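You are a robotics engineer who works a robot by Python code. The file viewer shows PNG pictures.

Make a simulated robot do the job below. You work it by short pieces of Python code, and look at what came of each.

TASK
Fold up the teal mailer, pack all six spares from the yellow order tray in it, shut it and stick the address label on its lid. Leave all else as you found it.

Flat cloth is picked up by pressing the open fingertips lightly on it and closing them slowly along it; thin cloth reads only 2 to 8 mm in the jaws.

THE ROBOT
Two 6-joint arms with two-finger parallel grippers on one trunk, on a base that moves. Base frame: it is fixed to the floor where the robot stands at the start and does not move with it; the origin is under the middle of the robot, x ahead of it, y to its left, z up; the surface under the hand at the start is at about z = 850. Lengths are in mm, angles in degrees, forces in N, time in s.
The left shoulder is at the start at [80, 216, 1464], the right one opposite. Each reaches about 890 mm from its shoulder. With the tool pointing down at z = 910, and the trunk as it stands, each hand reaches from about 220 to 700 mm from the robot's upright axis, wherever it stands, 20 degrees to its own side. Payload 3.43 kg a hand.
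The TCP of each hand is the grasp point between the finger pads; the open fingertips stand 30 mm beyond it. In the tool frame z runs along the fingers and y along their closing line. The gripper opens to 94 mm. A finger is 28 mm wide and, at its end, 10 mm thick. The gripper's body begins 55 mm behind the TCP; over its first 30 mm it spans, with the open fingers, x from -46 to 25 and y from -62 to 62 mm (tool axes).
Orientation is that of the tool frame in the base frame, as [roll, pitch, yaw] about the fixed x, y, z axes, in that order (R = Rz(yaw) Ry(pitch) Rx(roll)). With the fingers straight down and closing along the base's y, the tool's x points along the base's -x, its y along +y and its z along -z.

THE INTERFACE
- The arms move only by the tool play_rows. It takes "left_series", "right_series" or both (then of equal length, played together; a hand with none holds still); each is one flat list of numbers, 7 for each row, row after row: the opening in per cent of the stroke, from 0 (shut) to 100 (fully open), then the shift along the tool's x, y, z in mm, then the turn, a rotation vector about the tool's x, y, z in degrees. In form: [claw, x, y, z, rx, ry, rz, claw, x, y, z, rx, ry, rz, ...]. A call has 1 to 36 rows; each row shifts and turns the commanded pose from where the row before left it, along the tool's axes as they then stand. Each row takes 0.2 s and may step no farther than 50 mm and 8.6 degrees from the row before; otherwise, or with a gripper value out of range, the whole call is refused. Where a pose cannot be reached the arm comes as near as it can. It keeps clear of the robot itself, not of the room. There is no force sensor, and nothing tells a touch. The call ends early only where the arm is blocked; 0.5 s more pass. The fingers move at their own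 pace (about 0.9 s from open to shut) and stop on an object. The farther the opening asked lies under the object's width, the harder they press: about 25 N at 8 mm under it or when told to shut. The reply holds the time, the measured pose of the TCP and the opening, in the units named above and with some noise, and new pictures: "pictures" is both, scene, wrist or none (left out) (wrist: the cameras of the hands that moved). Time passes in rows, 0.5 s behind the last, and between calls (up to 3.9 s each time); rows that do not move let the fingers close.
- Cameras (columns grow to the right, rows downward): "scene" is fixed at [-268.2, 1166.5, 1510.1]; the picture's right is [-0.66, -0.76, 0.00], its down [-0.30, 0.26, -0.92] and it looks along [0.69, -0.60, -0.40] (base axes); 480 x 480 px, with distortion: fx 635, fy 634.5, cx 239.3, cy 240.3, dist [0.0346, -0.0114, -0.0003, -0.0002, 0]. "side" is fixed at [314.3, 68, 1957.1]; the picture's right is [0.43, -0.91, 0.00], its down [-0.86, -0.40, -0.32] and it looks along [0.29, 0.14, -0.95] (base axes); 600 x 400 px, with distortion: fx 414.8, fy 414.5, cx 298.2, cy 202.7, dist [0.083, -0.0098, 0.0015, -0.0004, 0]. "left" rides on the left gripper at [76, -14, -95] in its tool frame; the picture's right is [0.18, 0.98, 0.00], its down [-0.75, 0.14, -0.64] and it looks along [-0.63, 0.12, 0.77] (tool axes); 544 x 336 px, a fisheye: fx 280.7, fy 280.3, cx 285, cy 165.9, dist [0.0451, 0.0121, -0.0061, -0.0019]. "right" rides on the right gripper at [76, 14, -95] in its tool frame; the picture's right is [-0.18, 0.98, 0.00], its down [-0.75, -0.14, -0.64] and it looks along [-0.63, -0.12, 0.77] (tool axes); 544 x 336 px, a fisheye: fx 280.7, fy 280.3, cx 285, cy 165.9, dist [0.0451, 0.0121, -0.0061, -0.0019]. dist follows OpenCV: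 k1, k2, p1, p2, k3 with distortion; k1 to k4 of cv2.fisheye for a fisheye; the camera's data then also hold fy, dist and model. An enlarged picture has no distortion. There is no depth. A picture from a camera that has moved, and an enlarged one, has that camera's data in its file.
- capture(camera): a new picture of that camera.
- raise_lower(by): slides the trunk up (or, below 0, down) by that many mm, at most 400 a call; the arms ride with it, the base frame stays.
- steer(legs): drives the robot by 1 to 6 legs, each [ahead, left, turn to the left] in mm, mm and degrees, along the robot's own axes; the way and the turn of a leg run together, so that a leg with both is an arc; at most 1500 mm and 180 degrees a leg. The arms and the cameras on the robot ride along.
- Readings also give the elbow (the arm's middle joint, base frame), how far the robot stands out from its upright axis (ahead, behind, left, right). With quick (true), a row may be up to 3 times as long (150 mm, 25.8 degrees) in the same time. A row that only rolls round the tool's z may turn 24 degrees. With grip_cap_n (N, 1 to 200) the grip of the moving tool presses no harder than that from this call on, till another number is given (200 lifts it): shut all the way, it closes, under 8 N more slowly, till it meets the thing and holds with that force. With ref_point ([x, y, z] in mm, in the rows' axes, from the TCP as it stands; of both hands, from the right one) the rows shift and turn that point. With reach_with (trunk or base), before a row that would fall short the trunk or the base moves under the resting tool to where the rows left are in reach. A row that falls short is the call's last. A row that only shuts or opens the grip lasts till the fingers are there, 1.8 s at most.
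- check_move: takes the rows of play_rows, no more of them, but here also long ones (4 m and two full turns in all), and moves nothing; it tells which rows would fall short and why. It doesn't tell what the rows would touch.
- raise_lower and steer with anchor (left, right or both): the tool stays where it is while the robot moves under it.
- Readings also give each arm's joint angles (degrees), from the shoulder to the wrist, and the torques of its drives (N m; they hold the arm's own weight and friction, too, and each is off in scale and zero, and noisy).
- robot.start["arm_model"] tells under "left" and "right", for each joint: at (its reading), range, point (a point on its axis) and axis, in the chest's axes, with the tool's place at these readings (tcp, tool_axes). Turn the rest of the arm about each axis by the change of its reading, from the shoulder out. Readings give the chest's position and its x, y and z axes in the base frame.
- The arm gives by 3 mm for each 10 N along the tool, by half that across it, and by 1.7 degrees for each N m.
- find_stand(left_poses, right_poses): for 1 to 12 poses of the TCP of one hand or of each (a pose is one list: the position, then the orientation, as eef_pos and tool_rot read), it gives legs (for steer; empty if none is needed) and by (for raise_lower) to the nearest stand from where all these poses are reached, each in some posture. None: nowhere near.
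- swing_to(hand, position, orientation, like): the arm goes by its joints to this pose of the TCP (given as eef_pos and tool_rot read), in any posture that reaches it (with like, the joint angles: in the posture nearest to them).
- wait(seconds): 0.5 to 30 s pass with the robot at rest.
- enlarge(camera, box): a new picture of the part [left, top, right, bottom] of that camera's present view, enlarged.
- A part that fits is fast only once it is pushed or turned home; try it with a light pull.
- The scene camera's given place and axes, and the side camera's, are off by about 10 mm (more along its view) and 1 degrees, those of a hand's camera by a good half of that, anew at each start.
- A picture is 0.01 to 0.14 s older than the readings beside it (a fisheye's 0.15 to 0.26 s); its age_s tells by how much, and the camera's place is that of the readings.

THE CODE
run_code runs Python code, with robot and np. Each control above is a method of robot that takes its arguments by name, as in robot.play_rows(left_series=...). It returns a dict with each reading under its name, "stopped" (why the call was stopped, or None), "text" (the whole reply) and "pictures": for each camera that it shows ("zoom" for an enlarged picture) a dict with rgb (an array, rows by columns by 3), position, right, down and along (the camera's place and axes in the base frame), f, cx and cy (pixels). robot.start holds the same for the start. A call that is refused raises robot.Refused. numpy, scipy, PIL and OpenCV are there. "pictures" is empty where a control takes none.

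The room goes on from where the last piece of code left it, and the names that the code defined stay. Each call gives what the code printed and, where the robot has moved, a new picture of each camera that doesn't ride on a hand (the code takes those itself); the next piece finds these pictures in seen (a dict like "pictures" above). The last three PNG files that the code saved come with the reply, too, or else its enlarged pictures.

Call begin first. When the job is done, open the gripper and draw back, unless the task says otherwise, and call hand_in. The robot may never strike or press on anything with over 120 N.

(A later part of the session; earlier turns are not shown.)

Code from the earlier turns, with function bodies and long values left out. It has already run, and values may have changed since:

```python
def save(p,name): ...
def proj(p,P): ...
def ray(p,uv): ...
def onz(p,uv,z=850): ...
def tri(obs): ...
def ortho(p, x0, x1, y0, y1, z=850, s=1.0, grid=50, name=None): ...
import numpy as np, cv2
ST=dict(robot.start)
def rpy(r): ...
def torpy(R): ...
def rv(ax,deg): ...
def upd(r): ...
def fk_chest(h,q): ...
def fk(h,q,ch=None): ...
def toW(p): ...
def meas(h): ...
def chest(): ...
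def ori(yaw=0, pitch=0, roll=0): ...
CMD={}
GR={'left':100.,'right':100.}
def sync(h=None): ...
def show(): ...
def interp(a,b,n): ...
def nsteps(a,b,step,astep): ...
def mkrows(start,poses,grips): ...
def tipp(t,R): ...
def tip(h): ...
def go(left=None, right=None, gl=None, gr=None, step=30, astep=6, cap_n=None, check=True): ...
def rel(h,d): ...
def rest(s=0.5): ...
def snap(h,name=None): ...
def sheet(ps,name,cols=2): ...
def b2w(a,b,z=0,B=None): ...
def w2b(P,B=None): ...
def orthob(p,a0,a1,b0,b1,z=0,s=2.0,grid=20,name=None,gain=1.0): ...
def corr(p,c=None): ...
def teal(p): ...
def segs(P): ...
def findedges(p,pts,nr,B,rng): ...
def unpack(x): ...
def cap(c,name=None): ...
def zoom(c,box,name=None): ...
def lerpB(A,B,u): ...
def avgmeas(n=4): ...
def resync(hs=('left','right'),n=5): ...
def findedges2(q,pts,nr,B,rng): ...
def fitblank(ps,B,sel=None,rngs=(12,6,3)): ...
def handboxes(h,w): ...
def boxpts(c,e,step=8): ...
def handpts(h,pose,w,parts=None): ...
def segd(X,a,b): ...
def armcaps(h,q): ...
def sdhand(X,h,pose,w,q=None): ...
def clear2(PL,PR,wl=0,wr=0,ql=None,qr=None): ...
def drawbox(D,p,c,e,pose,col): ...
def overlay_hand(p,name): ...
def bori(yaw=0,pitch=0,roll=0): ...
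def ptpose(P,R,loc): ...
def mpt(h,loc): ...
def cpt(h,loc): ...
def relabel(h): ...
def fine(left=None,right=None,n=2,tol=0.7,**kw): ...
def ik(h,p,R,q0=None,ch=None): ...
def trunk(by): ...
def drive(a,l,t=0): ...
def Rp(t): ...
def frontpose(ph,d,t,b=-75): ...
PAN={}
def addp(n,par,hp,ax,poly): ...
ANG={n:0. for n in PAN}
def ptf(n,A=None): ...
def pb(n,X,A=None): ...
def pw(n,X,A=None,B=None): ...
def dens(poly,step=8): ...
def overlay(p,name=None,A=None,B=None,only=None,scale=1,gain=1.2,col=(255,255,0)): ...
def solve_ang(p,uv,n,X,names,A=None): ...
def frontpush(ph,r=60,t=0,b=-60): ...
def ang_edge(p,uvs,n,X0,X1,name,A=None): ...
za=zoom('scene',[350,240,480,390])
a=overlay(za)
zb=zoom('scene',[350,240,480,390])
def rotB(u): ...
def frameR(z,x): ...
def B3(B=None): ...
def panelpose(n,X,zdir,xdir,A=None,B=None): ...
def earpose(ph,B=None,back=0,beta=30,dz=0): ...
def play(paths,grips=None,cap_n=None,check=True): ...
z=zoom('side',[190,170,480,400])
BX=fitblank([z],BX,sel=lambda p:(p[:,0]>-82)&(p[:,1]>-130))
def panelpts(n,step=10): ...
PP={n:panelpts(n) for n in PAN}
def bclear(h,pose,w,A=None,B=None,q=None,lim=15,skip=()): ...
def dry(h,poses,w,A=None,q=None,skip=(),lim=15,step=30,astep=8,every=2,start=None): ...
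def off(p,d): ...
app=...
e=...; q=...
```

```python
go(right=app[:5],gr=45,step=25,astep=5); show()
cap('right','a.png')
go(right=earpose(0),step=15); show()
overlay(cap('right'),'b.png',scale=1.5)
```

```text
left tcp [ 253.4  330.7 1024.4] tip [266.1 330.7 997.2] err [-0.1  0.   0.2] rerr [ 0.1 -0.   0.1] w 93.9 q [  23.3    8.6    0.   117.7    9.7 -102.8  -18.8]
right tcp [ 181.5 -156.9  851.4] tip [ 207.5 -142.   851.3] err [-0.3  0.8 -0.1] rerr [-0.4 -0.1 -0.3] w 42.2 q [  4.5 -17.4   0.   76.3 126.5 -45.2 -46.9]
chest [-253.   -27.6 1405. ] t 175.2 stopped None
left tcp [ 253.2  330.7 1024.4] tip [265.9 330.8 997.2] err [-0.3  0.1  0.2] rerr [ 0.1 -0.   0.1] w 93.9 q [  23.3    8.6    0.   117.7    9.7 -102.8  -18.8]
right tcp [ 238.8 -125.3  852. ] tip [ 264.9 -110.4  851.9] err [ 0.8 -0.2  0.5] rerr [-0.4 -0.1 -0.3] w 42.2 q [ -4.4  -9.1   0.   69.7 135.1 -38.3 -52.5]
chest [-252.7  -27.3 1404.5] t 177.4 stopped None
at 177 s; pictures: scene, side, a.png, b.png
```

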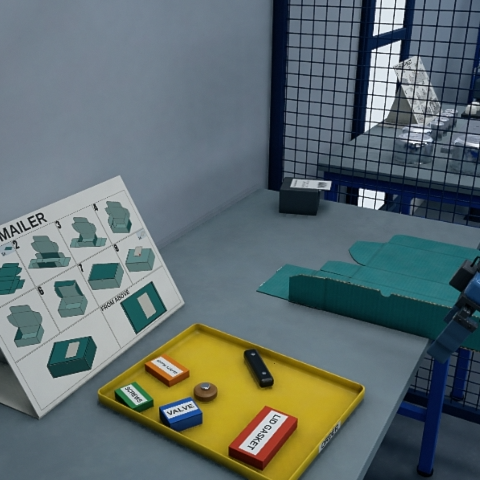

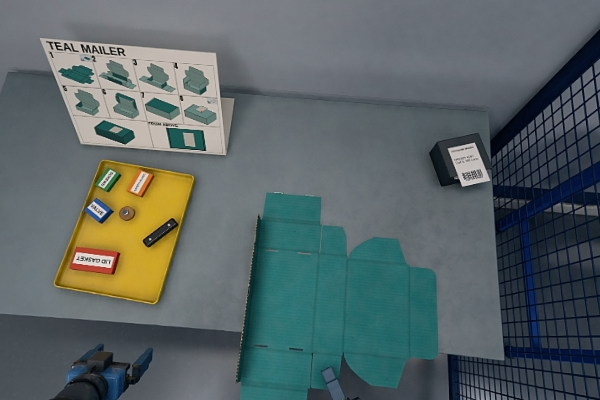

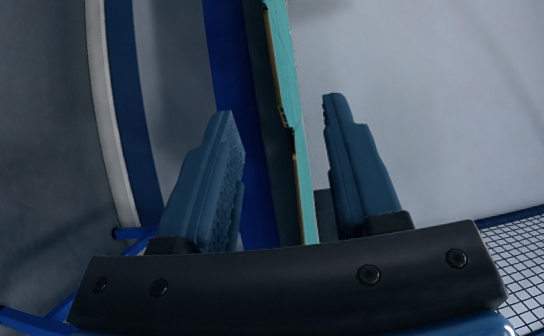

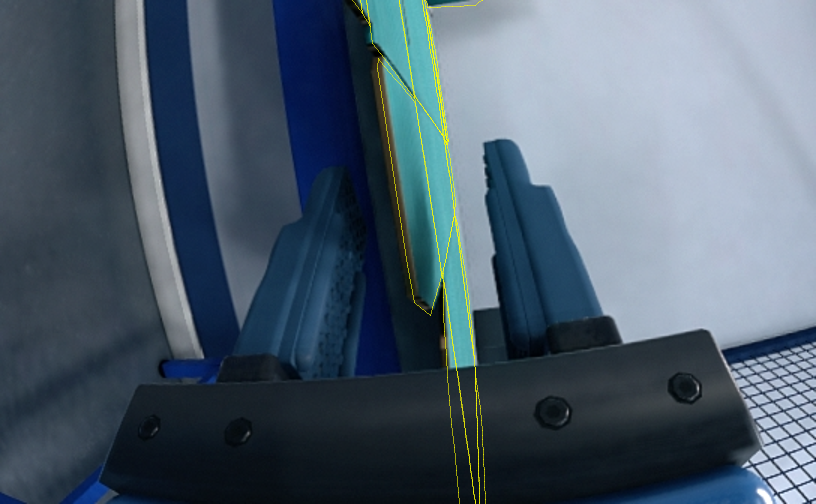

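```python
go(gr=0); print(ST['right_grip_width'])
play({'right':[earpose(p) for p in np.arange(2.5,60.1,2.5)]}); show(); print(ST['right_joint torques'])
ANG['back']=60
overlay(zoom('side',[190,170,480,400]),'a.png',scale=1.5); overlay(zoom('scene',[280,150,480,370]),'b.png',scale=1.5)
```

```text
6.6
left tcp [ 253.   330.6 1024.5] tip [265.7 330.6 997.3] err [-0.4 -0.1  0.3] rerr [ 0.1 -0.   0.1] w 93.9 q [  23.3    8.6    0.   117.7    9.7 -102.8  -18.8]
right tcp [238.4 -99.7 897.5] tip [264.4 -92.2 884.6] err [ 0.4 -1.1  0.1] rerr [ 0.5 -0.  -0.3] w 6.5 q [-22.  -15.3   0.  101.2 -13.3 -22.   48.9]
chest [-252.9  -27.4 1404.5] t 183.6 stopped None
[0.17, 3.25, 0.81, 6.37, -0.25, 0.84, -0.47]
at 184 s; pictures: scene, side, a.png, b.png
```

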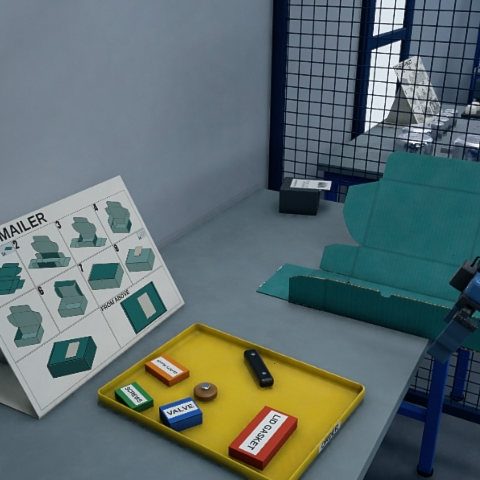

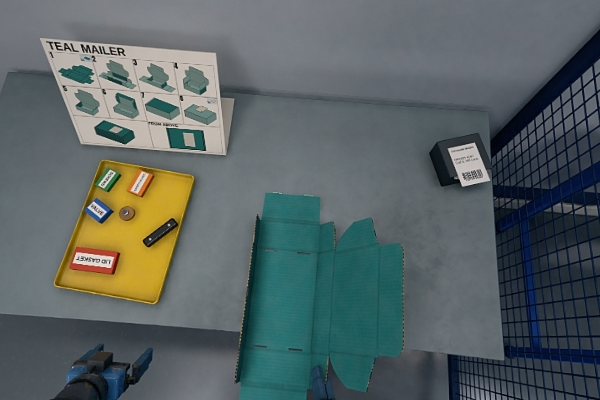

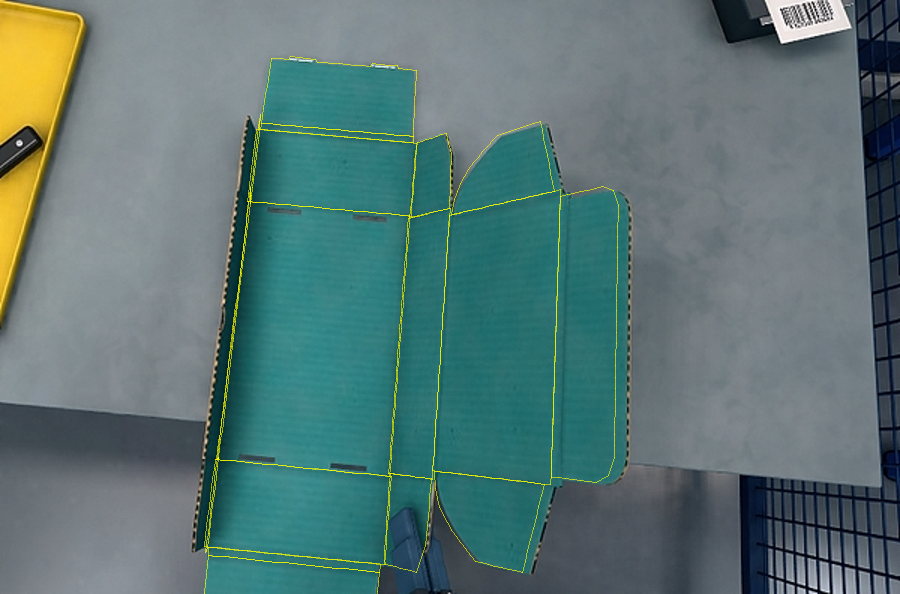

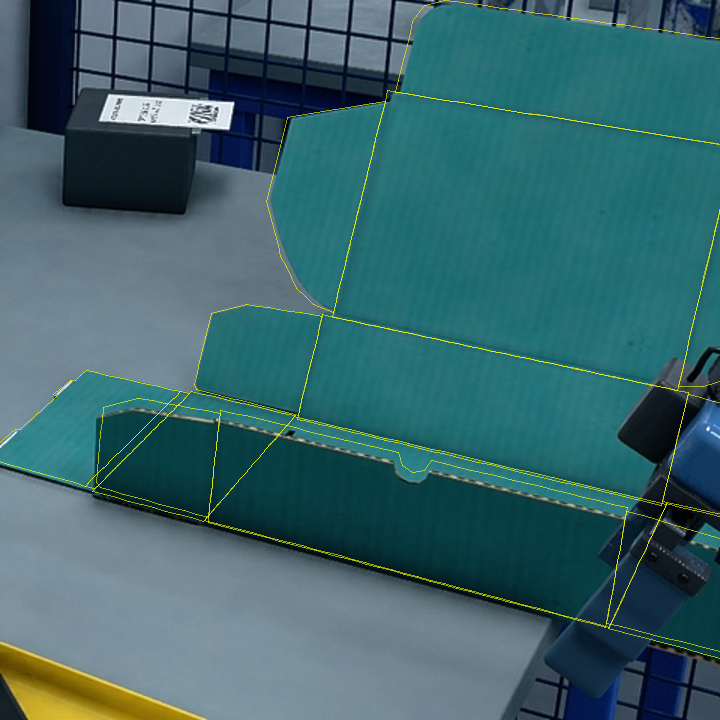

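```python
play({'right':[earpose(p) for p in np.arange(63,134.1,2.84)]}); print(ST['right_joint torques'], meas('right')[0]-CMD['right'][0])
ANG['back']=134; overlay(zoom('scene',[250,150,480,390]),'a.png',scale=1.3)
play({'right':[earpose(p) for p in np.arange(130,89.9,-4)]}); print(ST['right_joint torques'])
go(gr=40); rest(1)
ANG['back']=90; ANG['front']=89
zs_=zoom('side',[190,170,480,400]); BX=fitblank([zs_],BX,sel=lambda p:(np.abs(p[:,0])<82)&(p[:,1]>-130))
overlay(zs_,'b.png',scale=1.5); overlay(cap('right'),'c.png',scale=1.5)
```

```text
[-0.01, 8.03, 0.93, 5.19, -1.0, -0.28, -0.42] [-0.8 -0.8  0.7]
[-0.49, 5.84, 0.78, 7.22, -0.72, 0.64, -0.01]
fit [420.7   9.9] -90.35 n 65 med 0.15
at 194 s; pictures: scene, side, a.png, b.png, c.png
```

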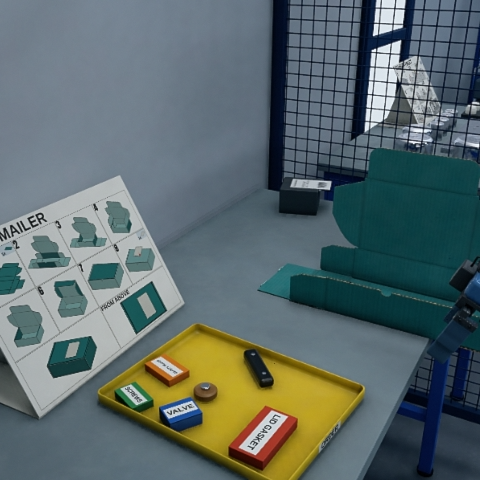

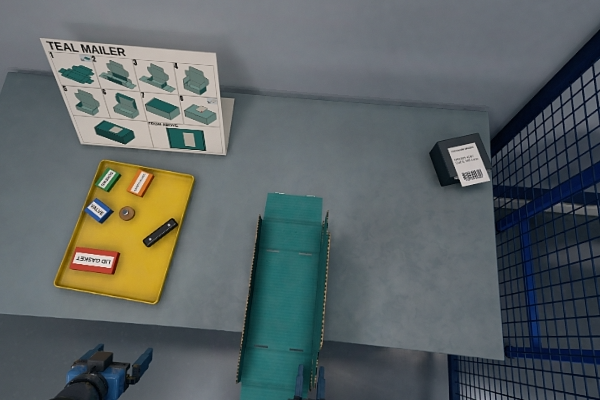

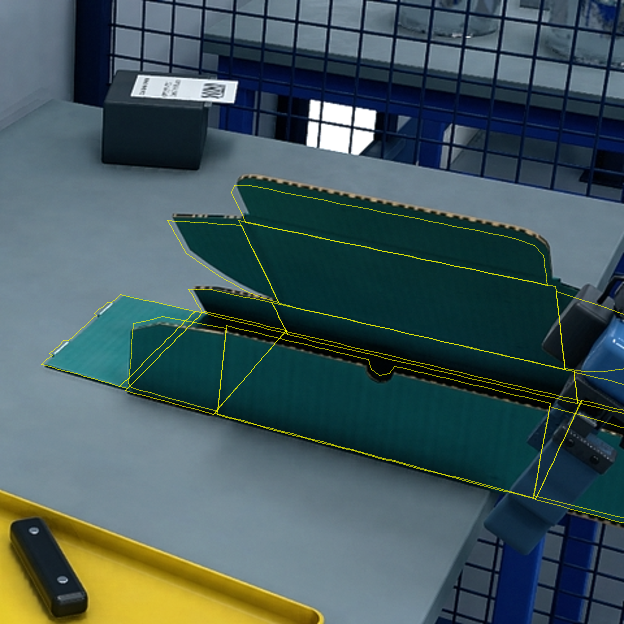

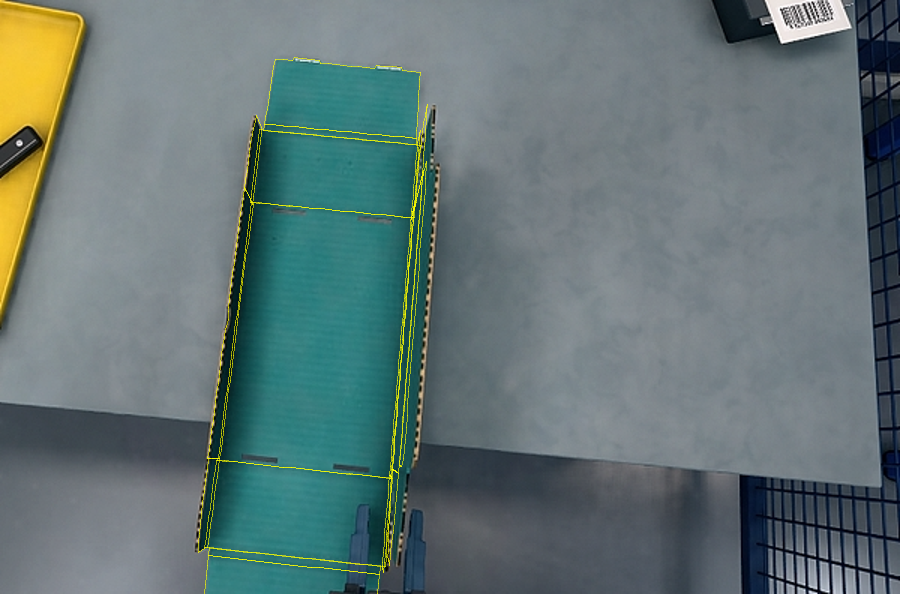

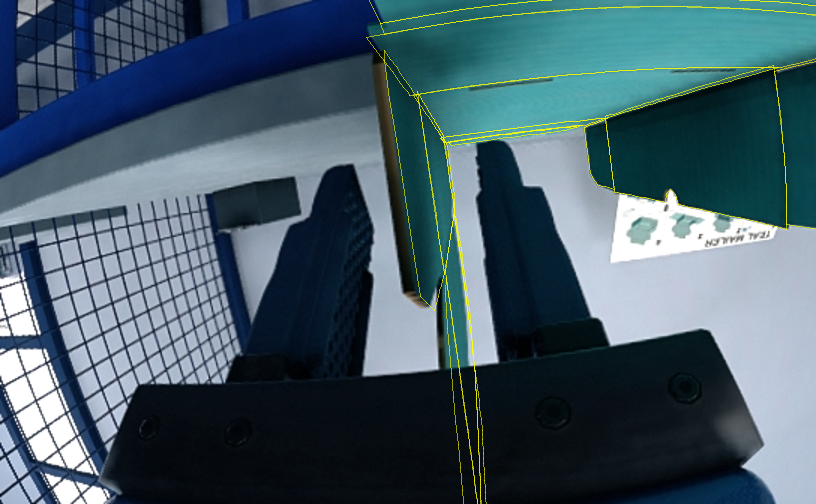

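```python
ANG['back']=88.5
path=[earpose(90,back=70),off(earpose(90,back=70),[-20,-100,60]),tipp([200,-400,1020],ori(0,40))]
dry('right',path,40)
go(right=path,step=25); show()
drive(120,-20)
z=zoom('side',[190,170,480,400]); BX=fitblank([z],BX,sel=lambda p:(np.abs(p[:,0])<82)&(p[:,1]>-130))
B3_=dict(c=np.array([375.,-50.]),th=0.,z=BX['z']); BA=dict(BX)
def rotB(u):
    B=lerpB(BA,B3_,u); B['c']=np.array([BA['c'][0]+(B3_['c'][0]-BA['c'][0])*u**2+25*np.sin(np.pi*u),BA['c'][1]+(B3_['c'][1]-BA['c'][1])*min(1,2*u)]); return B
q=None
for u in(0,.25,.5,.75,1):
    B=rotB(u); pose=tipp(b2w(-84,30,35,B),ori(90+B['th'])); q,e=ik('left',*pose,q)
    print(q,round(e,1),bclear('left',pose,7,None,B,q,40),bclear('right',CMD['right'],40,None,B,np.array(ST['right_joint angles']),60),pw('innerL',PP['innerL'],None,B)[:,1].max())
path=[tipp(b2w(-84,30,125),bori(90,20)),tipp(b2w(-84,30,85),bori(90,5)),tipp(b2w(-84,30,35),bori(90))]
dry('left',path,45)
```

```text
right 0 tcp [175.6 -72.6 939.5] q [-45.4 -17.8   0.  113.3 -47.8 -56.   58.4] e 0.0 {}
right 1 tcp [ 155.6 -172.6  999.5] q [-25.7 -30.    0.  132.  -29.8 -48.7  34.2] e 0.0 {}
right 2 tcp [ 180.7 -400.  1043. ] q [ 34.4  -6.4   0.  133.   21.6 -91.9 -27.4] e 0.0 {}
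left tcp [ 253.3  330.5 1024.4] tip [266.  330.5 997.2] err [-0.2 -0.2  0.2] rerr [ 0.1 -0.   0.1] w 93.9 q [  23.3    8.6    0.   117.7    9.7 -102.8  -18.8]
right tcp [ 179.1 -398.7 1045.7] tip [ 198.5 -398.9 1022.8] err [-1.6  1.3  2.7] rerr [-0.3 -0.2 -0.1] w 37.1 q [ 34.1  -6.4   0.  133.6  21.3 -92.2 -27.1]
chest [-252.5  -27.6 1404.5] t 198.6 stopped None
drive None [-132.   -48.9 1405.3] -0.5793522395967994
fit [420.7   9.9] -90.34 n 65 med 0.15
[  -7.6   25.3    0.    76.7    0.  -101.9    7.9] 0.0 {'base': 35.0, 'front': 0.7, 'table': 38.0} {} 89.60547729941413
[ -10.8   22.7    0.    80.7    0.  -103.4   33.6] 0.0 {'base': 35.0, 'front': 0.7, 'table': 38.0} {} 161.78059035271104
[ -16.3   18.6    0.    86.9    0.  -105.5   61.7] 0.0 {'base': 35.0, 'front': 0.7, 'table': 38.0} {} 208.50472639973196
[ -20.9   12.3    0.    95.9   -0.  -108.2   88.9] 0.0 {'base': 35.0, 'front': 0.7, 'table': 38.0} {} 245.51511711747403
[ -28.     6.4    0.   103.5   -0.  -109.9  118.6] 0.0 {'base': 35.0, 'front': 0.7} {} 240.5
left 0 tcp [ 440.9   93.8 1006.2] q [  -9.1   16.     0.   104.9   -3.2 -101.2    8.1] e 0.0 {}
left 1 tcp [448.6  93.7 967.9] q [  -7.9   23.4    0.    88.6   -0.7 -107.     7.9] e 0.0 {}
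left 2 tcp [451.2  93.7 918. ] q [  -7.6   25.3    0.    76.7    0.  -101.9    7.9] e 0.0 {}
at 201 s; pictures: scene, side, 246_zoom.png
```

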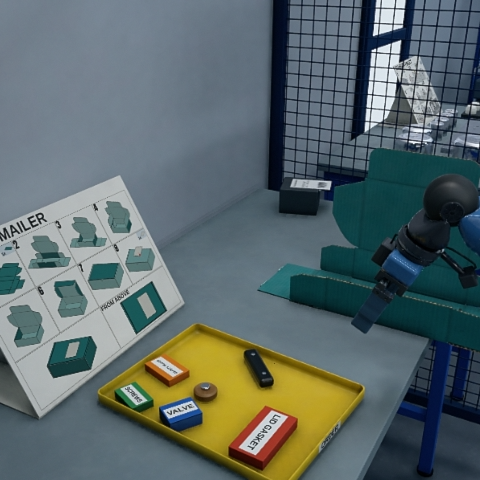

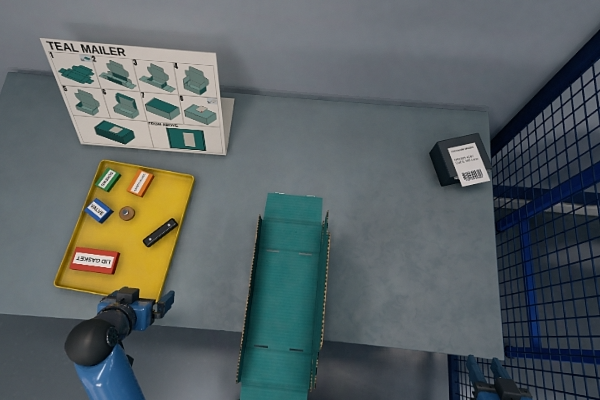

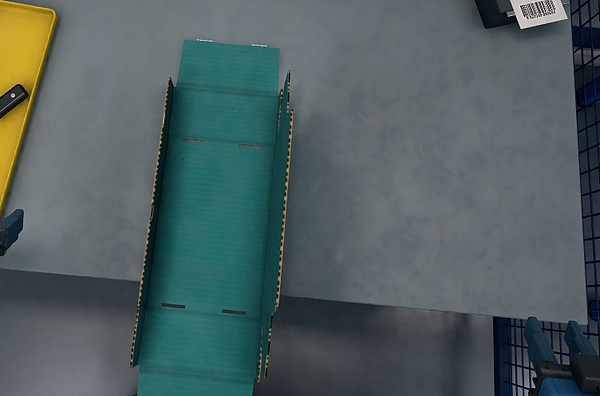

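```python
go(left=path[:2],gl=45); go(left=path[2],step=12); go(gl=0); print(ST['left_grip_width'])
play({'left':[tipp(b2w(-84,30,35,rotB(u)),ori(90+rotB(u)['th'])) for u in np.linspace(0,1,37)[1:]]}); show()
go(gl=45)
go(left=[tipp(b2w(-84,30,60,B3_),ori(90,0,-4)),tipp(b2w(-84,30,110,B3_),ori(90,0,-22))],step=15)
go(left=tipp([300,200,990],ori(20,30)))
z=zoom('side',[180,230,440,400]); BX=fitblank([z],B3_,sel=lambda p:(np.abs(p[:,0])<82)); overlay(z,'a.png',scale=1.5)
```

```text
7.3
left tcp [294.1 -20.4 918. ] tip [294.  -20.3 888. ] err [ 3.1 -0.4 -0. ] rerr [0.2 0.2 0. ] w 7.3 q [ -28.1    6.9    0.   103.1   -0.1 -110.2  118.7]
right tcp [ 301.8 -420.6 1046. ] tip [ 321.1 -420.8 1023.1] err [-0.2 -0.2  0.1] rerr [0. 0. 0.] w 37.1 q [ 34.   -6.4   0.  133.6  21.2 -92.1 -27. ]
chest [-132.3  -49.2 1405.3] t 214.5 stopped None
fit [377.1 -51.6] -0.16 n 88 med 0.1
at 220 s; pictures: scene, side, a.png
```

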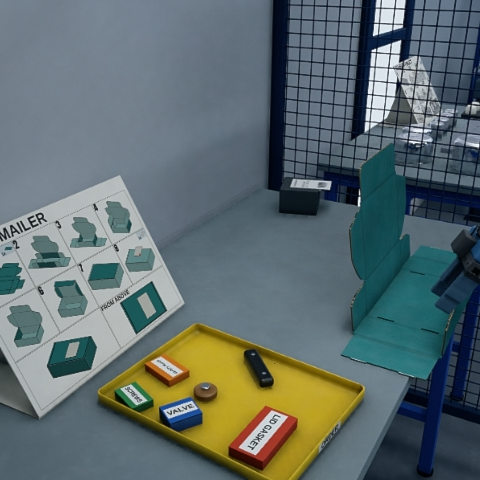

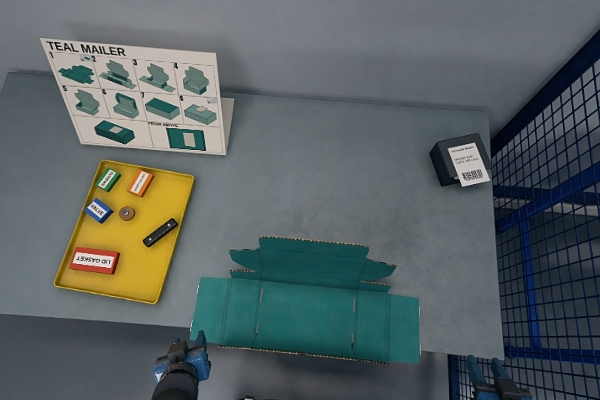

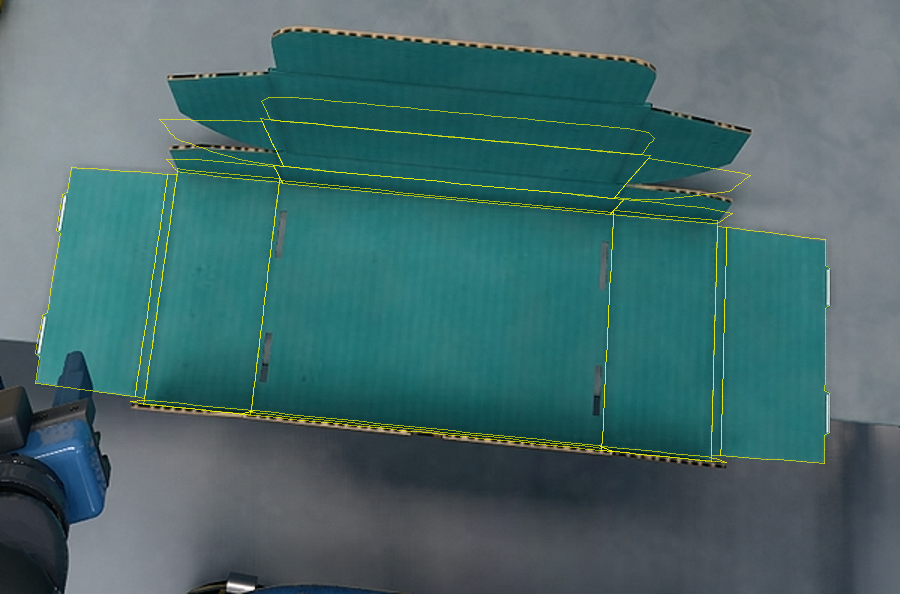

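```python
A=dict(ANG)
print(solve_ang(z,(171/1.5,147/1.5),'beL',[144,205,-1.5],['back']))
A['back']=ang_edge(z,[(230/1.5,147/1.5),(690/1.5,191/1.5)],'back',[157,-100,-1.5],[157,100,-1.5],'back')
A['lid']=ang_edge(z,[(320/1.5,30/1.5),(600/1.5,54/1.5)],'tuck',[396.7,-100,-1.5],[396.7,100,-1.5],'lid',A)
A['front']=ang_edge(z,[(320/1.5,424/1.5),(560/1.5,448/1.5)],'front',[-161.3,-100,-1.5],[-161.3,100,-1.5],'front',A)
ANG.update(A)
rest(30)
z2=zoom('side',[180,230,440,400]); overlay(z2,'a.png',scale=1.5); overlay(zoom('scene',[320,130,480,390]),'b.png',scale=1.7)
```

```text
{'back': np.float64(81.1)} res [-1.9 -0.3]
{'back': np.float64(81.07380374360226)}
back 81.2 res [-0.1  0.1]
lid 0.1 res [ 0.5 -0.5]
front 89.2 res [ 0.1 -0.1]
at 250 s; pictures: scene, side, a.png, b.png
```

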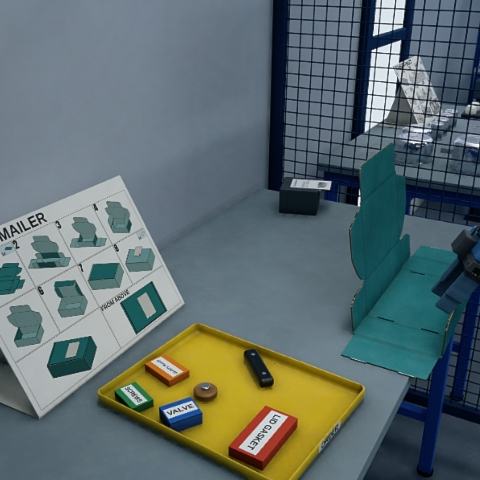

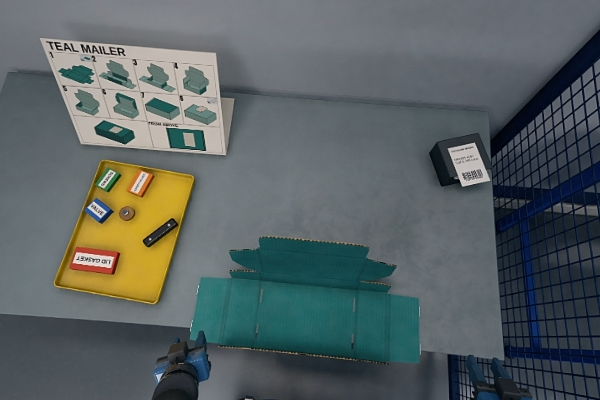

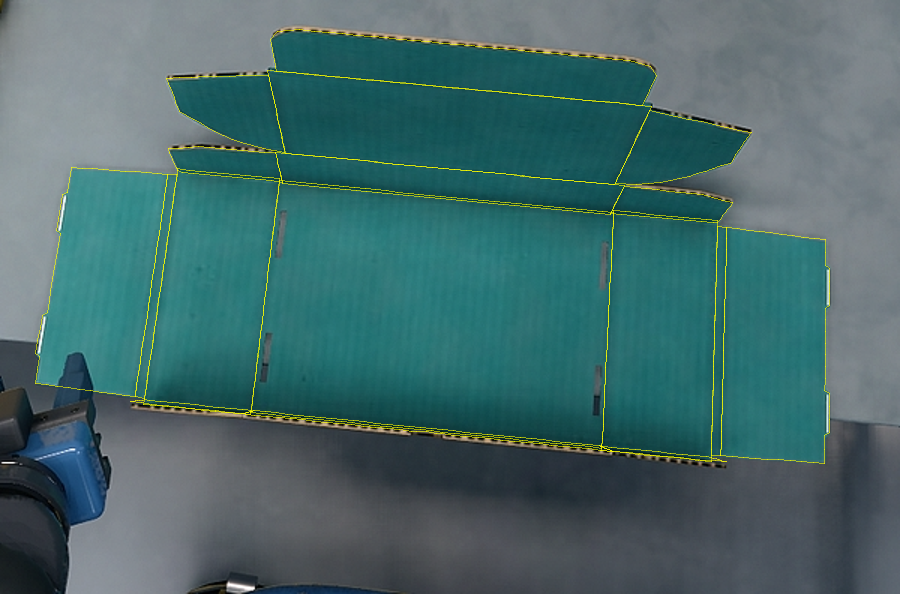

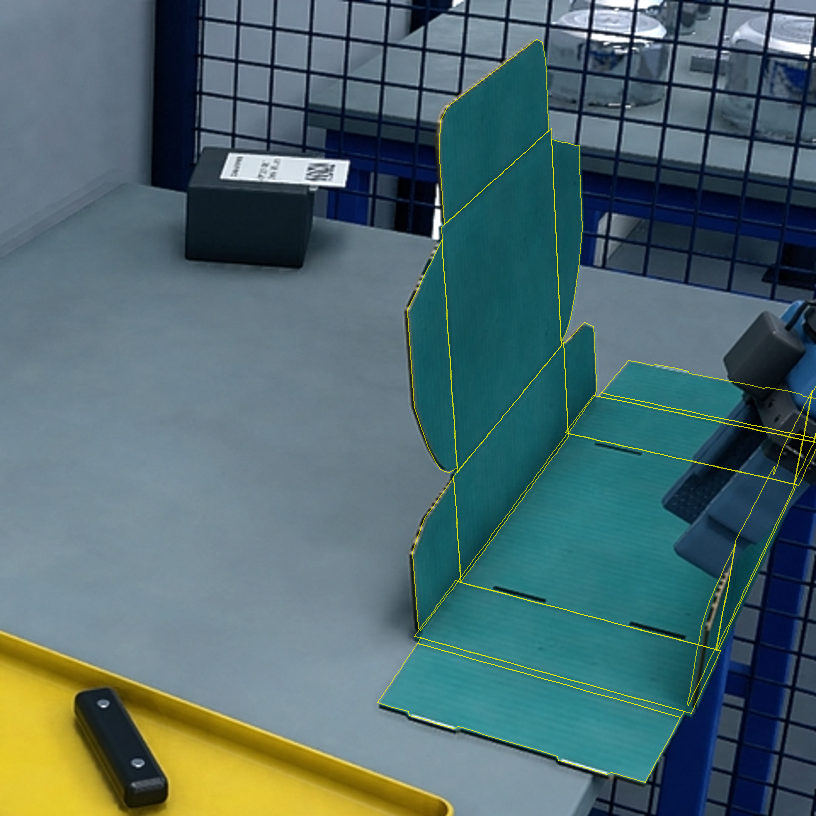

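```python
def pushpose(R,n,X,A,w=0,B=None,rr=3.,side=1):
    Rp_,t=ptf(n,A); N=side*(B3(B)@Rp_@np.array([0,0,1.])); nl=R.T@N
    loc=np.array([(14-rr)*np.tanh(nl[0]/.15),(w/2+10-rr)*np.tanh(nl[1]/.15),30-rr])+rr*nl
    return ptpose(pw(n,np.array([X[0],X[1],-3. if side>0 else 0.]),A,B),R,loc)
def earpush(n,g,r=58,zz=24,tilt=45):
    s=1 if n[-1]=='L' else -1; f=1 if n[0]=='b' else -1
    R=bori(0,0,-s*tilt)
    return pushpose(R,n,(f*(84+zz),s*(125+r)),dict(ANG,**{n:g}))
def holdfloor(a,b,dz=-5,yaw=0): return tipp(b2w(a,b,dz),bori(yaw))
HR=holdfloor(0,-60)
dry('right',[tipp(b2w(-15,-150,130),bori(0,22)),tipp(b2w(0,-60,120),bori(0,18)),tipp(b2w(0,-60,40),bori(0,2)),HR],94,lim=20)
for n in('beL','feL'):
    q=None
    for g in(-20,0,30,60,90,110,130):
        pose=earpush(n,g); q,e=ik('left',*pose,q); A=dict(ANG,**{n:max(g,0)})
        if n=='feL': A['beL']=85
        print(n,g,q,round(e,1),bclear('left',pose,0,A,None,q,22),clear2(pose,HR,0,94,q)[0])
```

```text
right 0 tcp [ 350.5 -201.5 1010.8] q [ -11.6    2.9    0.   122.8   -4.3 -104.1    9.3] e 0.0 {}
right 1 tcp [ 367.7 -111.6 1001.5] q [ -23.8   10.7    0.   112.    -7.3 -106.    20.3] e 0.0 {}
right 2 tcp [ 375.9 -111.6  923. ] q [ -20.5   16.2    0.    91.3   -0.7 -105.6   19.9] e 0.0 {}
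right 3 tcp [ 377.  -111.6  878. ] q [-20.2  16.6   0.   82.6   0.  -99.2  19.8] e 0.0 {'base': -5.0, 'sideR': 9.0, 'table': -2.0}
beL -20 [ 12.9  41.4   0.   33.5  43.7 -87.9 -19.5] 0.0 {'beL': 12.0, 'wingL': 11.6, 'table': 16.0} 188.0
beL 0 [ 14.6  36.3   0.   42.2  43.3 -91.6 -18.1] 0.0 {'beL': -5.8, 'sideL': 9.9, 'stripL': 18.2, 'table': 12.3} 189.9
beL 30 [ 15.   28.6   0.   55.9  43.5 -96.3 -14.2] 0.0 {'beL': 0.5, 'wingL': 20.9, 'sideL': 12.0, 'stripL': 21.2, 'table': 15.0} 177.0
beL 60 [ 13.4  23.    0.   65.6  44.1 -98.2 -10.2] 0.0 {'beL': -0.4, 'sideL': 15.4, 'table': 18.4} 153.3
beL 90 [ 10.6  18.1   0.   73.3  44.7 -98.2  -6.2] 0.0 {'base': 20.5, 'beL': -0.8, 'sideL': 17.1, 'table': 20.0} 123.3
beL 110 [  8.3  16.    0.   76.3  44.9 -97.2  -4. ] 0.0 {'base': 17.0, 'beL': -0.4, 'sideL': 18.4, 'table': 19.7} 103.1
beL 130 [  5.9  17.1   0.   74.5  45.  -95.   -2.8] 0.0 {'base': 15.4, 'beL': -0.3, 'table': 18.4} 84.9
feL -20 [  21.8   -3.9    0.   101.    44.5 -110.1  -10.4] 0.0 {'feL': 17.8} 185.7
feL 0 [  22.2   -0.5    0.    96.5   44.2 -109.5  -11.4] 0.0 {'feL': -1.5, 'sideL': 13.0, 'stripL': 21.6} 186.2
feL 30 [  20.4    3.8    0.    90.8   44.1 -107.3  -11.1] 0.0 {'feL': 0.6, 'sideL': 8.8, 'stripL': 19.0, 'table': 11.8} 176.2
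feL 60 [  16.7    6.3    0.    87.8   44.5 -104.4   -8.7] 0.0 {'feL': -0.1, 'sideL': 9.1, 'table': 12.1} 153.1
feL 90 [  12.1    8.6    0.    85.    44.8 -100.7   -5.8] 0.0 {'base': 14.8, 'feL': -0.7, 'beL': 17.7, 'sideL': 9.5, 'table': 12.2} 123.8
feL 110 [  9.1   9.4   0.   83.9  45.  -98.5  -3.8] 0.0 {'base': 9.5, 'feL': -0.2, 'beL': 9.1, 'sideL': 11.6, 'table': 12.2} 103.8
feL 130 [  6.8   7.7   0.   86.1  45.1 -97.2  -1.8] 0.0 {'base': 9.1, 'feL': -0.2, 'beL': 18.1, 'table': 12.1} 85.8
at 250 s; pictures: none, as the robot has not moved
```

```python
go(right=[tipp(b2w(-15,-150,130),bori(0,22)),tipp(b2w(0,-60,120),bori(0,18)),tipp(b2w(0,-60,40),bori(0,2)),holdfloor(0,-60,10)],gr=100)
go(right=HR,step=6)
p0=earpush('feL',-20); path=[off(p0,[-20,50,110]),off(p0,[-10,20,30]),p0]
dry('left',path,0)
go(left=path,gl=0)
play({'left':[earpush('feL',g) for g in np.arange(-15,130.1,5)]}); show()
ANG['feL']=130; za=zoom('side',[190,280,310,380]); a=overlay(za)
play({'left':[earpush('feL',g) for g in (120,110,100,85,70,55)]})
ANG['feL']=85; zb=zoom('side',[190,280,310,380]); sheet([a,overlay(zb)],'a.png'); overlay(cap('left'),'b.png',scale=1.5)
```

```text
left 0 tcp [ 238.4  191.3 1008.8] q [  29.9   -7.3    0.   120.6   50.1 -115.    -2.9] e 50.8 {}
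left 1 tcp [248.4 161.3 928.8] q [  25.4   -4.3    0.   106.4   45.6 -115.    -9.1] e 35.9 {}
left 2 tcp [258.4 141.3 898.8] q [  21.7   -3.7    0.   100.8   44.5 -110.   -10.2] e 0.0 {}
Traceback (most recent call last):
  File "code49", line 6, in <module>
    go(left=path,gl=0)
    ~~^^^^^^^^^^^^^^^^
  File "code40", line 16, in play
    if e>3: raise RuntimeError(f'{h} row {k}/{n} unreachable e={e:.1f} q={q}')
            ^^^^^^^^^^^^^^^^^^^^^^^^^^^^^^^^^^^^^^^^^^^^^^^^^^^^^^^^^^^^^^^^^^
RuntimeError: left row 6/16 unreachable e=10.0 q=[  24.2   -6.8    0.   130.    33.3 -115.     1. ]
at 255 s; pictures: scene, side
```

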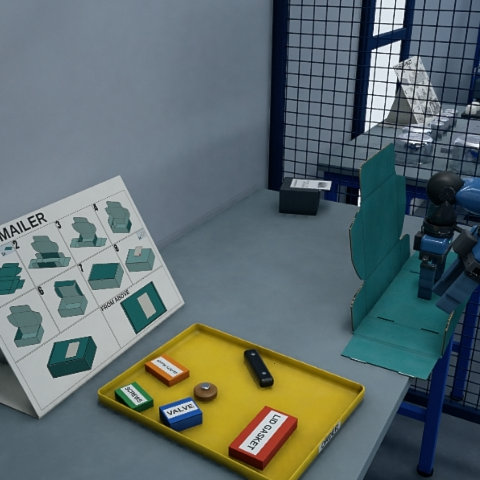

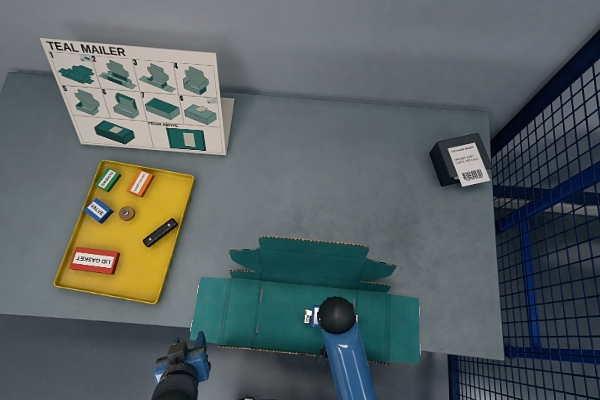

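```python
def pit(p,deg,d=(0,0,0)):
    t=p[0]+30*p[1][:,2]+np.array(d,float); return tipp(t,rv([0,1,0],-deg)@p[1])
path=[pit(p0,28,[-15,50,100]),pit(p0,12,[-5,15,25]),p0]
dry('left',path,0)
go(left=path,gl=0)
play({'left':[earpush('feL',g) for g in np.arange(-15,130.1,5)]}); show()
ANG['feL']=130; za=zoom('side',[190,280,310,380]); a=overlay(za)
play({'left':[earpush('feL',g) for g in (120,110,100,85,70,55)]})
ANG['feL']=85; zb=zoom('side',[190,280,310,380]); sheet([a,overlay(zb)],'a.png'); overlay(cap('left'),'b.png',scale=1.5)
```

```text
left 0 tcp [233.4 191.3 996.3] q [  38.5  -11.     0.   122.5   55.7 -113.1  -27.2] e 0.0 {}
left 1 tcp [249.  156.3 923.3] q [  27.    -8.3    0.   109.2   47.2 -108.2  -19. ] e 0.0 {}
left 2 tcp [258.4 141.3 898.8] q [  21.7   -3.7    0.   100.8   44.5 -110.   -10.2] e 0.0 {}
left tcp [351.7  65.1 890.7] tip [351.6  44.  869.4] err [0.7 0.6 0.4] rerr [ 0.2  0.1 -0. ] w 0.0 q [  6.6   7.9   0.   86.   44.9 -97.1  -1.6]
right tcp [ 376.4 -110.2  882.7] tip [ 376.5 -110.2  852.7] err [-0.5  1.4  4.7] rerr [-0.  -0.2  0.1] w 94.0 q [ -20.3   16.5    0.    83.7    0.  -100.    19.8]
chest [-132.   -48.4 1405.2] t 264.3 stopped None
at 266 s; pictures: scene, side, a.png, b.png
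```

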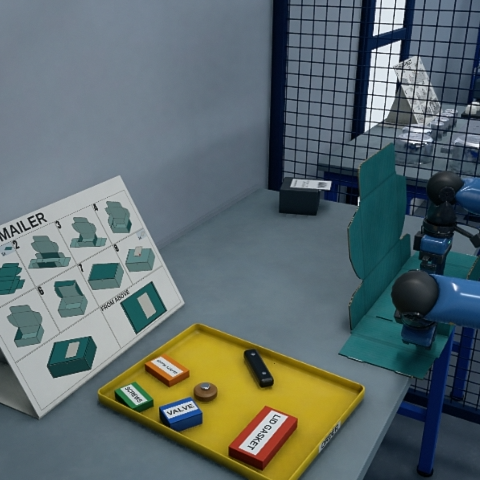

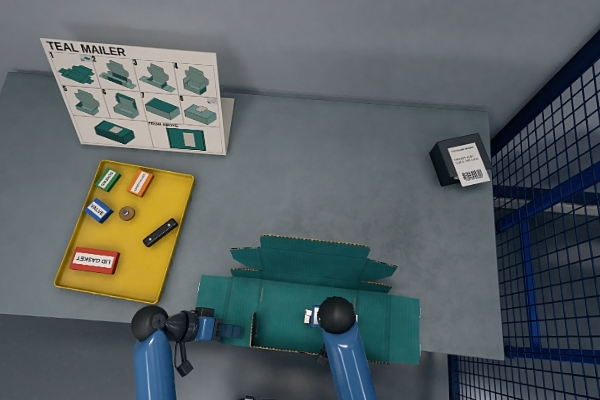

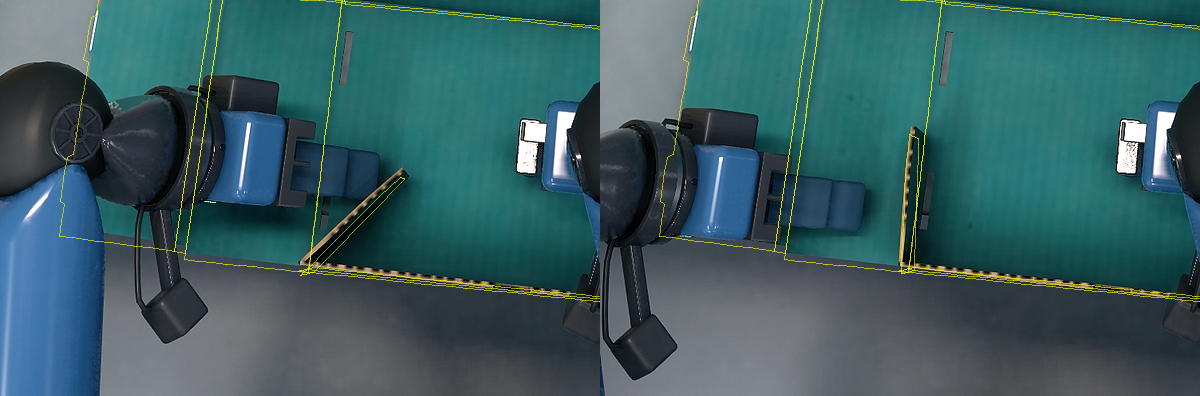

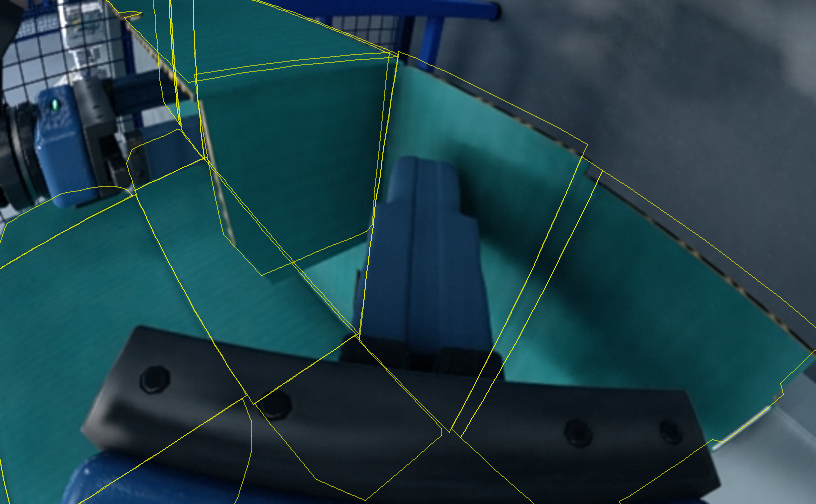

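```python
def refit(sel=lambda p:(np.abs(p[:,0])<82),box=(180,230,440,400)):
    global BX
    z=zoom('side',box); BX=fitblank([z],BX,sel=sel,rngs=(8,4,3)); return z
refit()
p0=earpush('beL',-22); pa=off(earpush('feL',55),[0,75,25]); pb_=off(p0,[0,60,15])
path=[pa,pb_,p0]; dry('left',path,0)
go(left=path)
play({'left':[earpush('beL',g) for g in np.arange(-15,130.1,5)]}); show()
play({'left':[earpush('beL',g) for g in (120,110,100,85,70,55)]})
ANG['beL']=85; z=refit(); overlay(z,'a.png',scale=1.5); overlay(zoom('side',[200,255,320,365]),'b.png',scale=1.5)
```

```text
fit [378.7 -52. ] -0.94 n 61 med 0.12
left 0 tcp [330.9 210.  915.3] q [  26.8   11.3    0.    85.8   43.5 -114.1  -14.7] e 0.0 {}
left 1 tcp [506.1 198.2 909.3] q [ 18.1  50.4   0.   18.6  42.1 -87.4 -27.6] e 0.0 {}
left 2 tcp [506.1 138.2 894.3] q [ 12.4  44.3   0.   27.7  43.7 -86.  -21.5] e 0.0 {'beL': 13.7, 'wingL': 10.5}
left tcp [411.7  63.3 895.8] tip [411.6  42.1 874.6] err [ 1.2  0.6 -0.8] rerr [-0.1 -0.1  0.5] w 0.0 q [  5.7  18.1   0.   72.9  45.  -94.7  -3.3]
right tcp [ 376.1 -110.1  882.7] tip [ 376.2 -110.1  852.7] err [-0.8  1.5  4.7] rerr [ 0.  -0.2  0.4] w 94.0 q [ -20.3   16.5    0.    83.7    0.  -100.    19.5]
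chest [-132.1  -48.4 1405.2] t 275.4 stopped None
fit [378.3 -51.9] -0.71 n 58 med 0.12
at 277 s; pictures: scene, side, a.png, b.png
```

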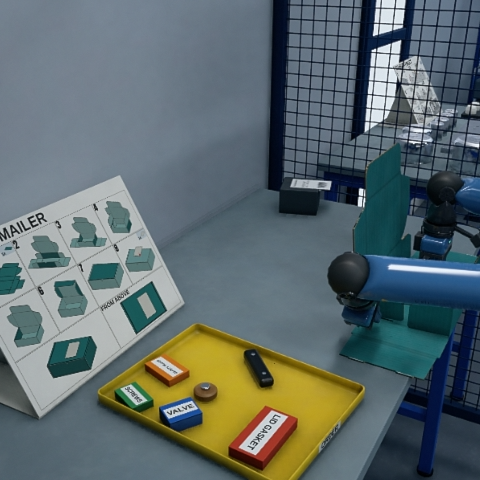

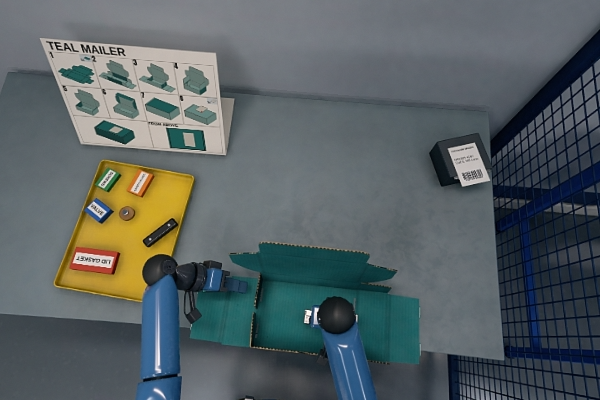

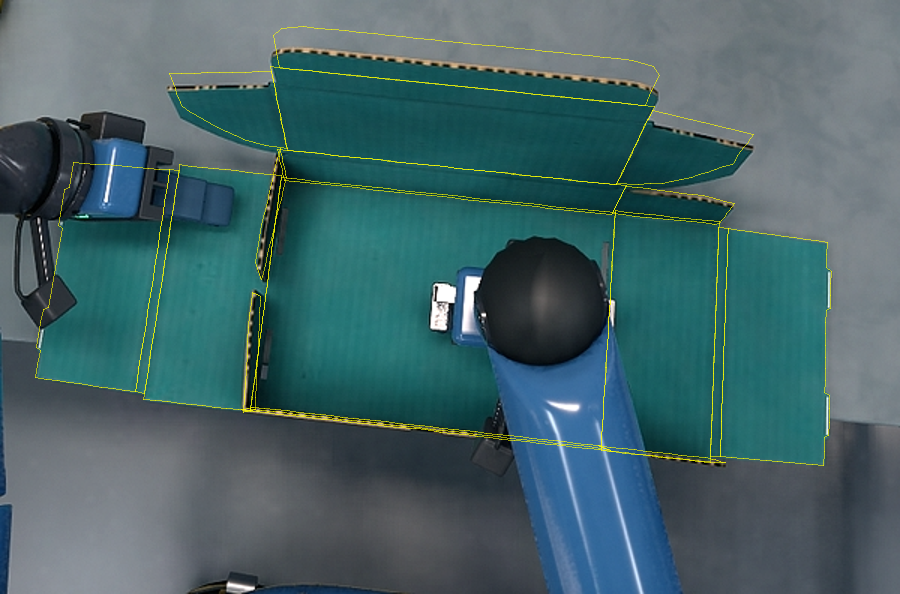

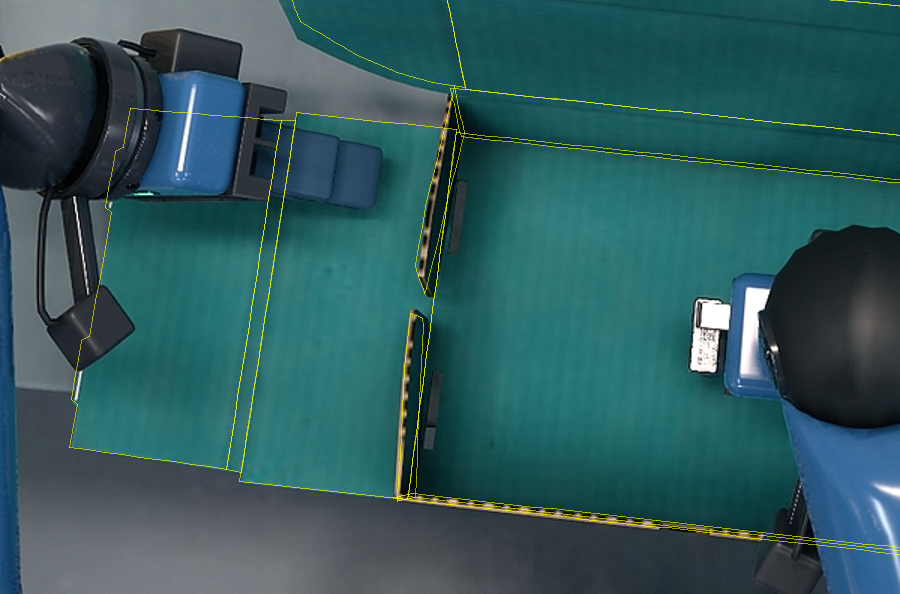

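```python
ANG['back']=83.5
pl1=[pit(off(CMD['left'],[-40,50,30]),10),tipp(b2w(-15,170,125),bori(0,25,-10))]
dry('left',pl1,0); go(left=pl1)
pr1=[tipp(b2w(0,-60,40),bori(0,2)),tipp(b2w(-5,-60,120),bori(0,18)),tipp(b2w(-60,-200,125),bori(0,28,15))]
dry('right',pr1,94); go(right=pr1)
HL=holdfloor(0,60)
pl2=[tipp(b2w(0,60,120),bori(0,18)),tipp(b2w(0,60,40),bori(0,2)),holdfloor(0,60,10)]
dry('left',pl2,94); go(left=pl2,gl=100,gr=0); go(left=holdfloor(0,60,-6),step=6)
refit()
p0=earpush('feR',-20); path=[pit(p0,28,[-15,-50,100]),pit(p0,12,[-5,-15,25]),p0]
dry('right',path,0)
q=None
for n in('feR','beR'):
    for g in(-20,0,60,130):
        pose=earpush(n,g); q,e=ik('right',*pose,q); A=dict(ANG,**{n:max(g,0)})
        if n=='beR': A['feR']=85
        print(n,g,q,round(e,1),bclear('right',pose,0,A,None,q,15),clear2(HL,pose,94,0,None,q)[0])
```

```text
left 0 tcp [392.3 183.1 926. ] q [  21.7   15.     0.    82.3   46.1 -103.8  -17.2] e 0.0 {}
left 1 tcp [ 353.   123.7 1004.8] q [ -0.5  -0.6   0.  124.2   9.9 -98.5   1.8] e 0.0 {}
right 0 tcp [ 376.5 -111.9  923. ] q [ -20.4   16.2    0.    91.3   -0.7 -105.6   20.4] e 0.0 {}
right 1 tcp [ 363.3 -111.7 1001.5] q [ -24.1   10.     0.   112.9   -7.5 -106.3   21. ] e 0.0 {}
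right 2 tcp [ 302.1 -258.7 1003.6] q [  9.3  -9.3   0.  131.3  19.3 -96.1  -6.4] e 0.0 {}
left 0 tcp [ 369.8    8.2 1001.5] q [ -23.2   10.4    0.   112.3   -7.2 -106.    20. ] e 0.0 {}
left 1 tcp [378.    8.1 923. ] q [ -20.    16.     0.    91.6   -0.7 -105.7   19.6] e 0.0 {'feL': 8.9, 'beL': 8.5}
left 2 tcp [379.1   8.1 893. ] q [ -19.6   16.5    0.    85.4    0.  -101.9   19.5] e 0.0 {'base': 10.0, 'feL': 8.1, 'beL': 8.2, 'sideL': 14.1, 'table': 13.0}
fit [378.1 -51.9] -0.73 n 66 med 0.13
right 0 tcp [ 231.5 -292.9  996.1] q [  37.7  -10.5    0.   121.9   56.  -112.7  -26.7] e 0.0 {}
right 1 tcp [ 247.  -257.9  923.2] q [  26.3   -7.9    0.   108.7   47.4 -107.9  -18.6] e 0.0 {}
right 2 tcp [ 256.4 -242.9  898.8] q [  20.9   -3.4    0.   100.4   44.6 -109.7   -9.8] e 0.0 {}
feR -20 [  20.9   -3.4    0.   100.4   44.6 -109.7   -9.8] 0.0 {} 185.8
feR 0 [  21.3    0.1    0.    95.9   44.3 -109.1  -11. ] 0.0 {'feR': -1.5, 'sideR': 13.0} 186.2
feR 60 [  15.9    7.     0.    87.    44.5 -103.9   -8.4] 0.0 {'feR': -0.6, 'sideR': 9.3, 'table': 12.1} 153.1
feR 130 [  6.1   8.4   0.   85.2  45.1 -96.8  -1.6] 0.0 {'base': 9.9, 'feR': -0.5, 'table': 12.1} 85.7
beR -20 [ 12.3  42.6   0.   31.4  43.8 -87.1 -19.8] 0.0 {'beR': 13.8, 'wingR': 10.9} 187.2
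beR 0 [ 13.9  37.1   0.   40.8  43.4 -91.  -18.2] 0.0 {'beR': -4.5, 'sideR': 10.5, 'table': 13.2} 188.9
beR 60 [ 12.8  23.6   0.   64.3  44.1 -97.5 -10.4] 0.0 {'beR': -0.5, 'sideR': 13.7} 153.1
beR 130 [  5.3  17.7   0.   73.2  44.9 -94.3  -2.9] 0.0 {'base': 14.0, 'beR': -0.3} 84.9
at 286 s; pictures: scene, side, 282_zoom.png
```

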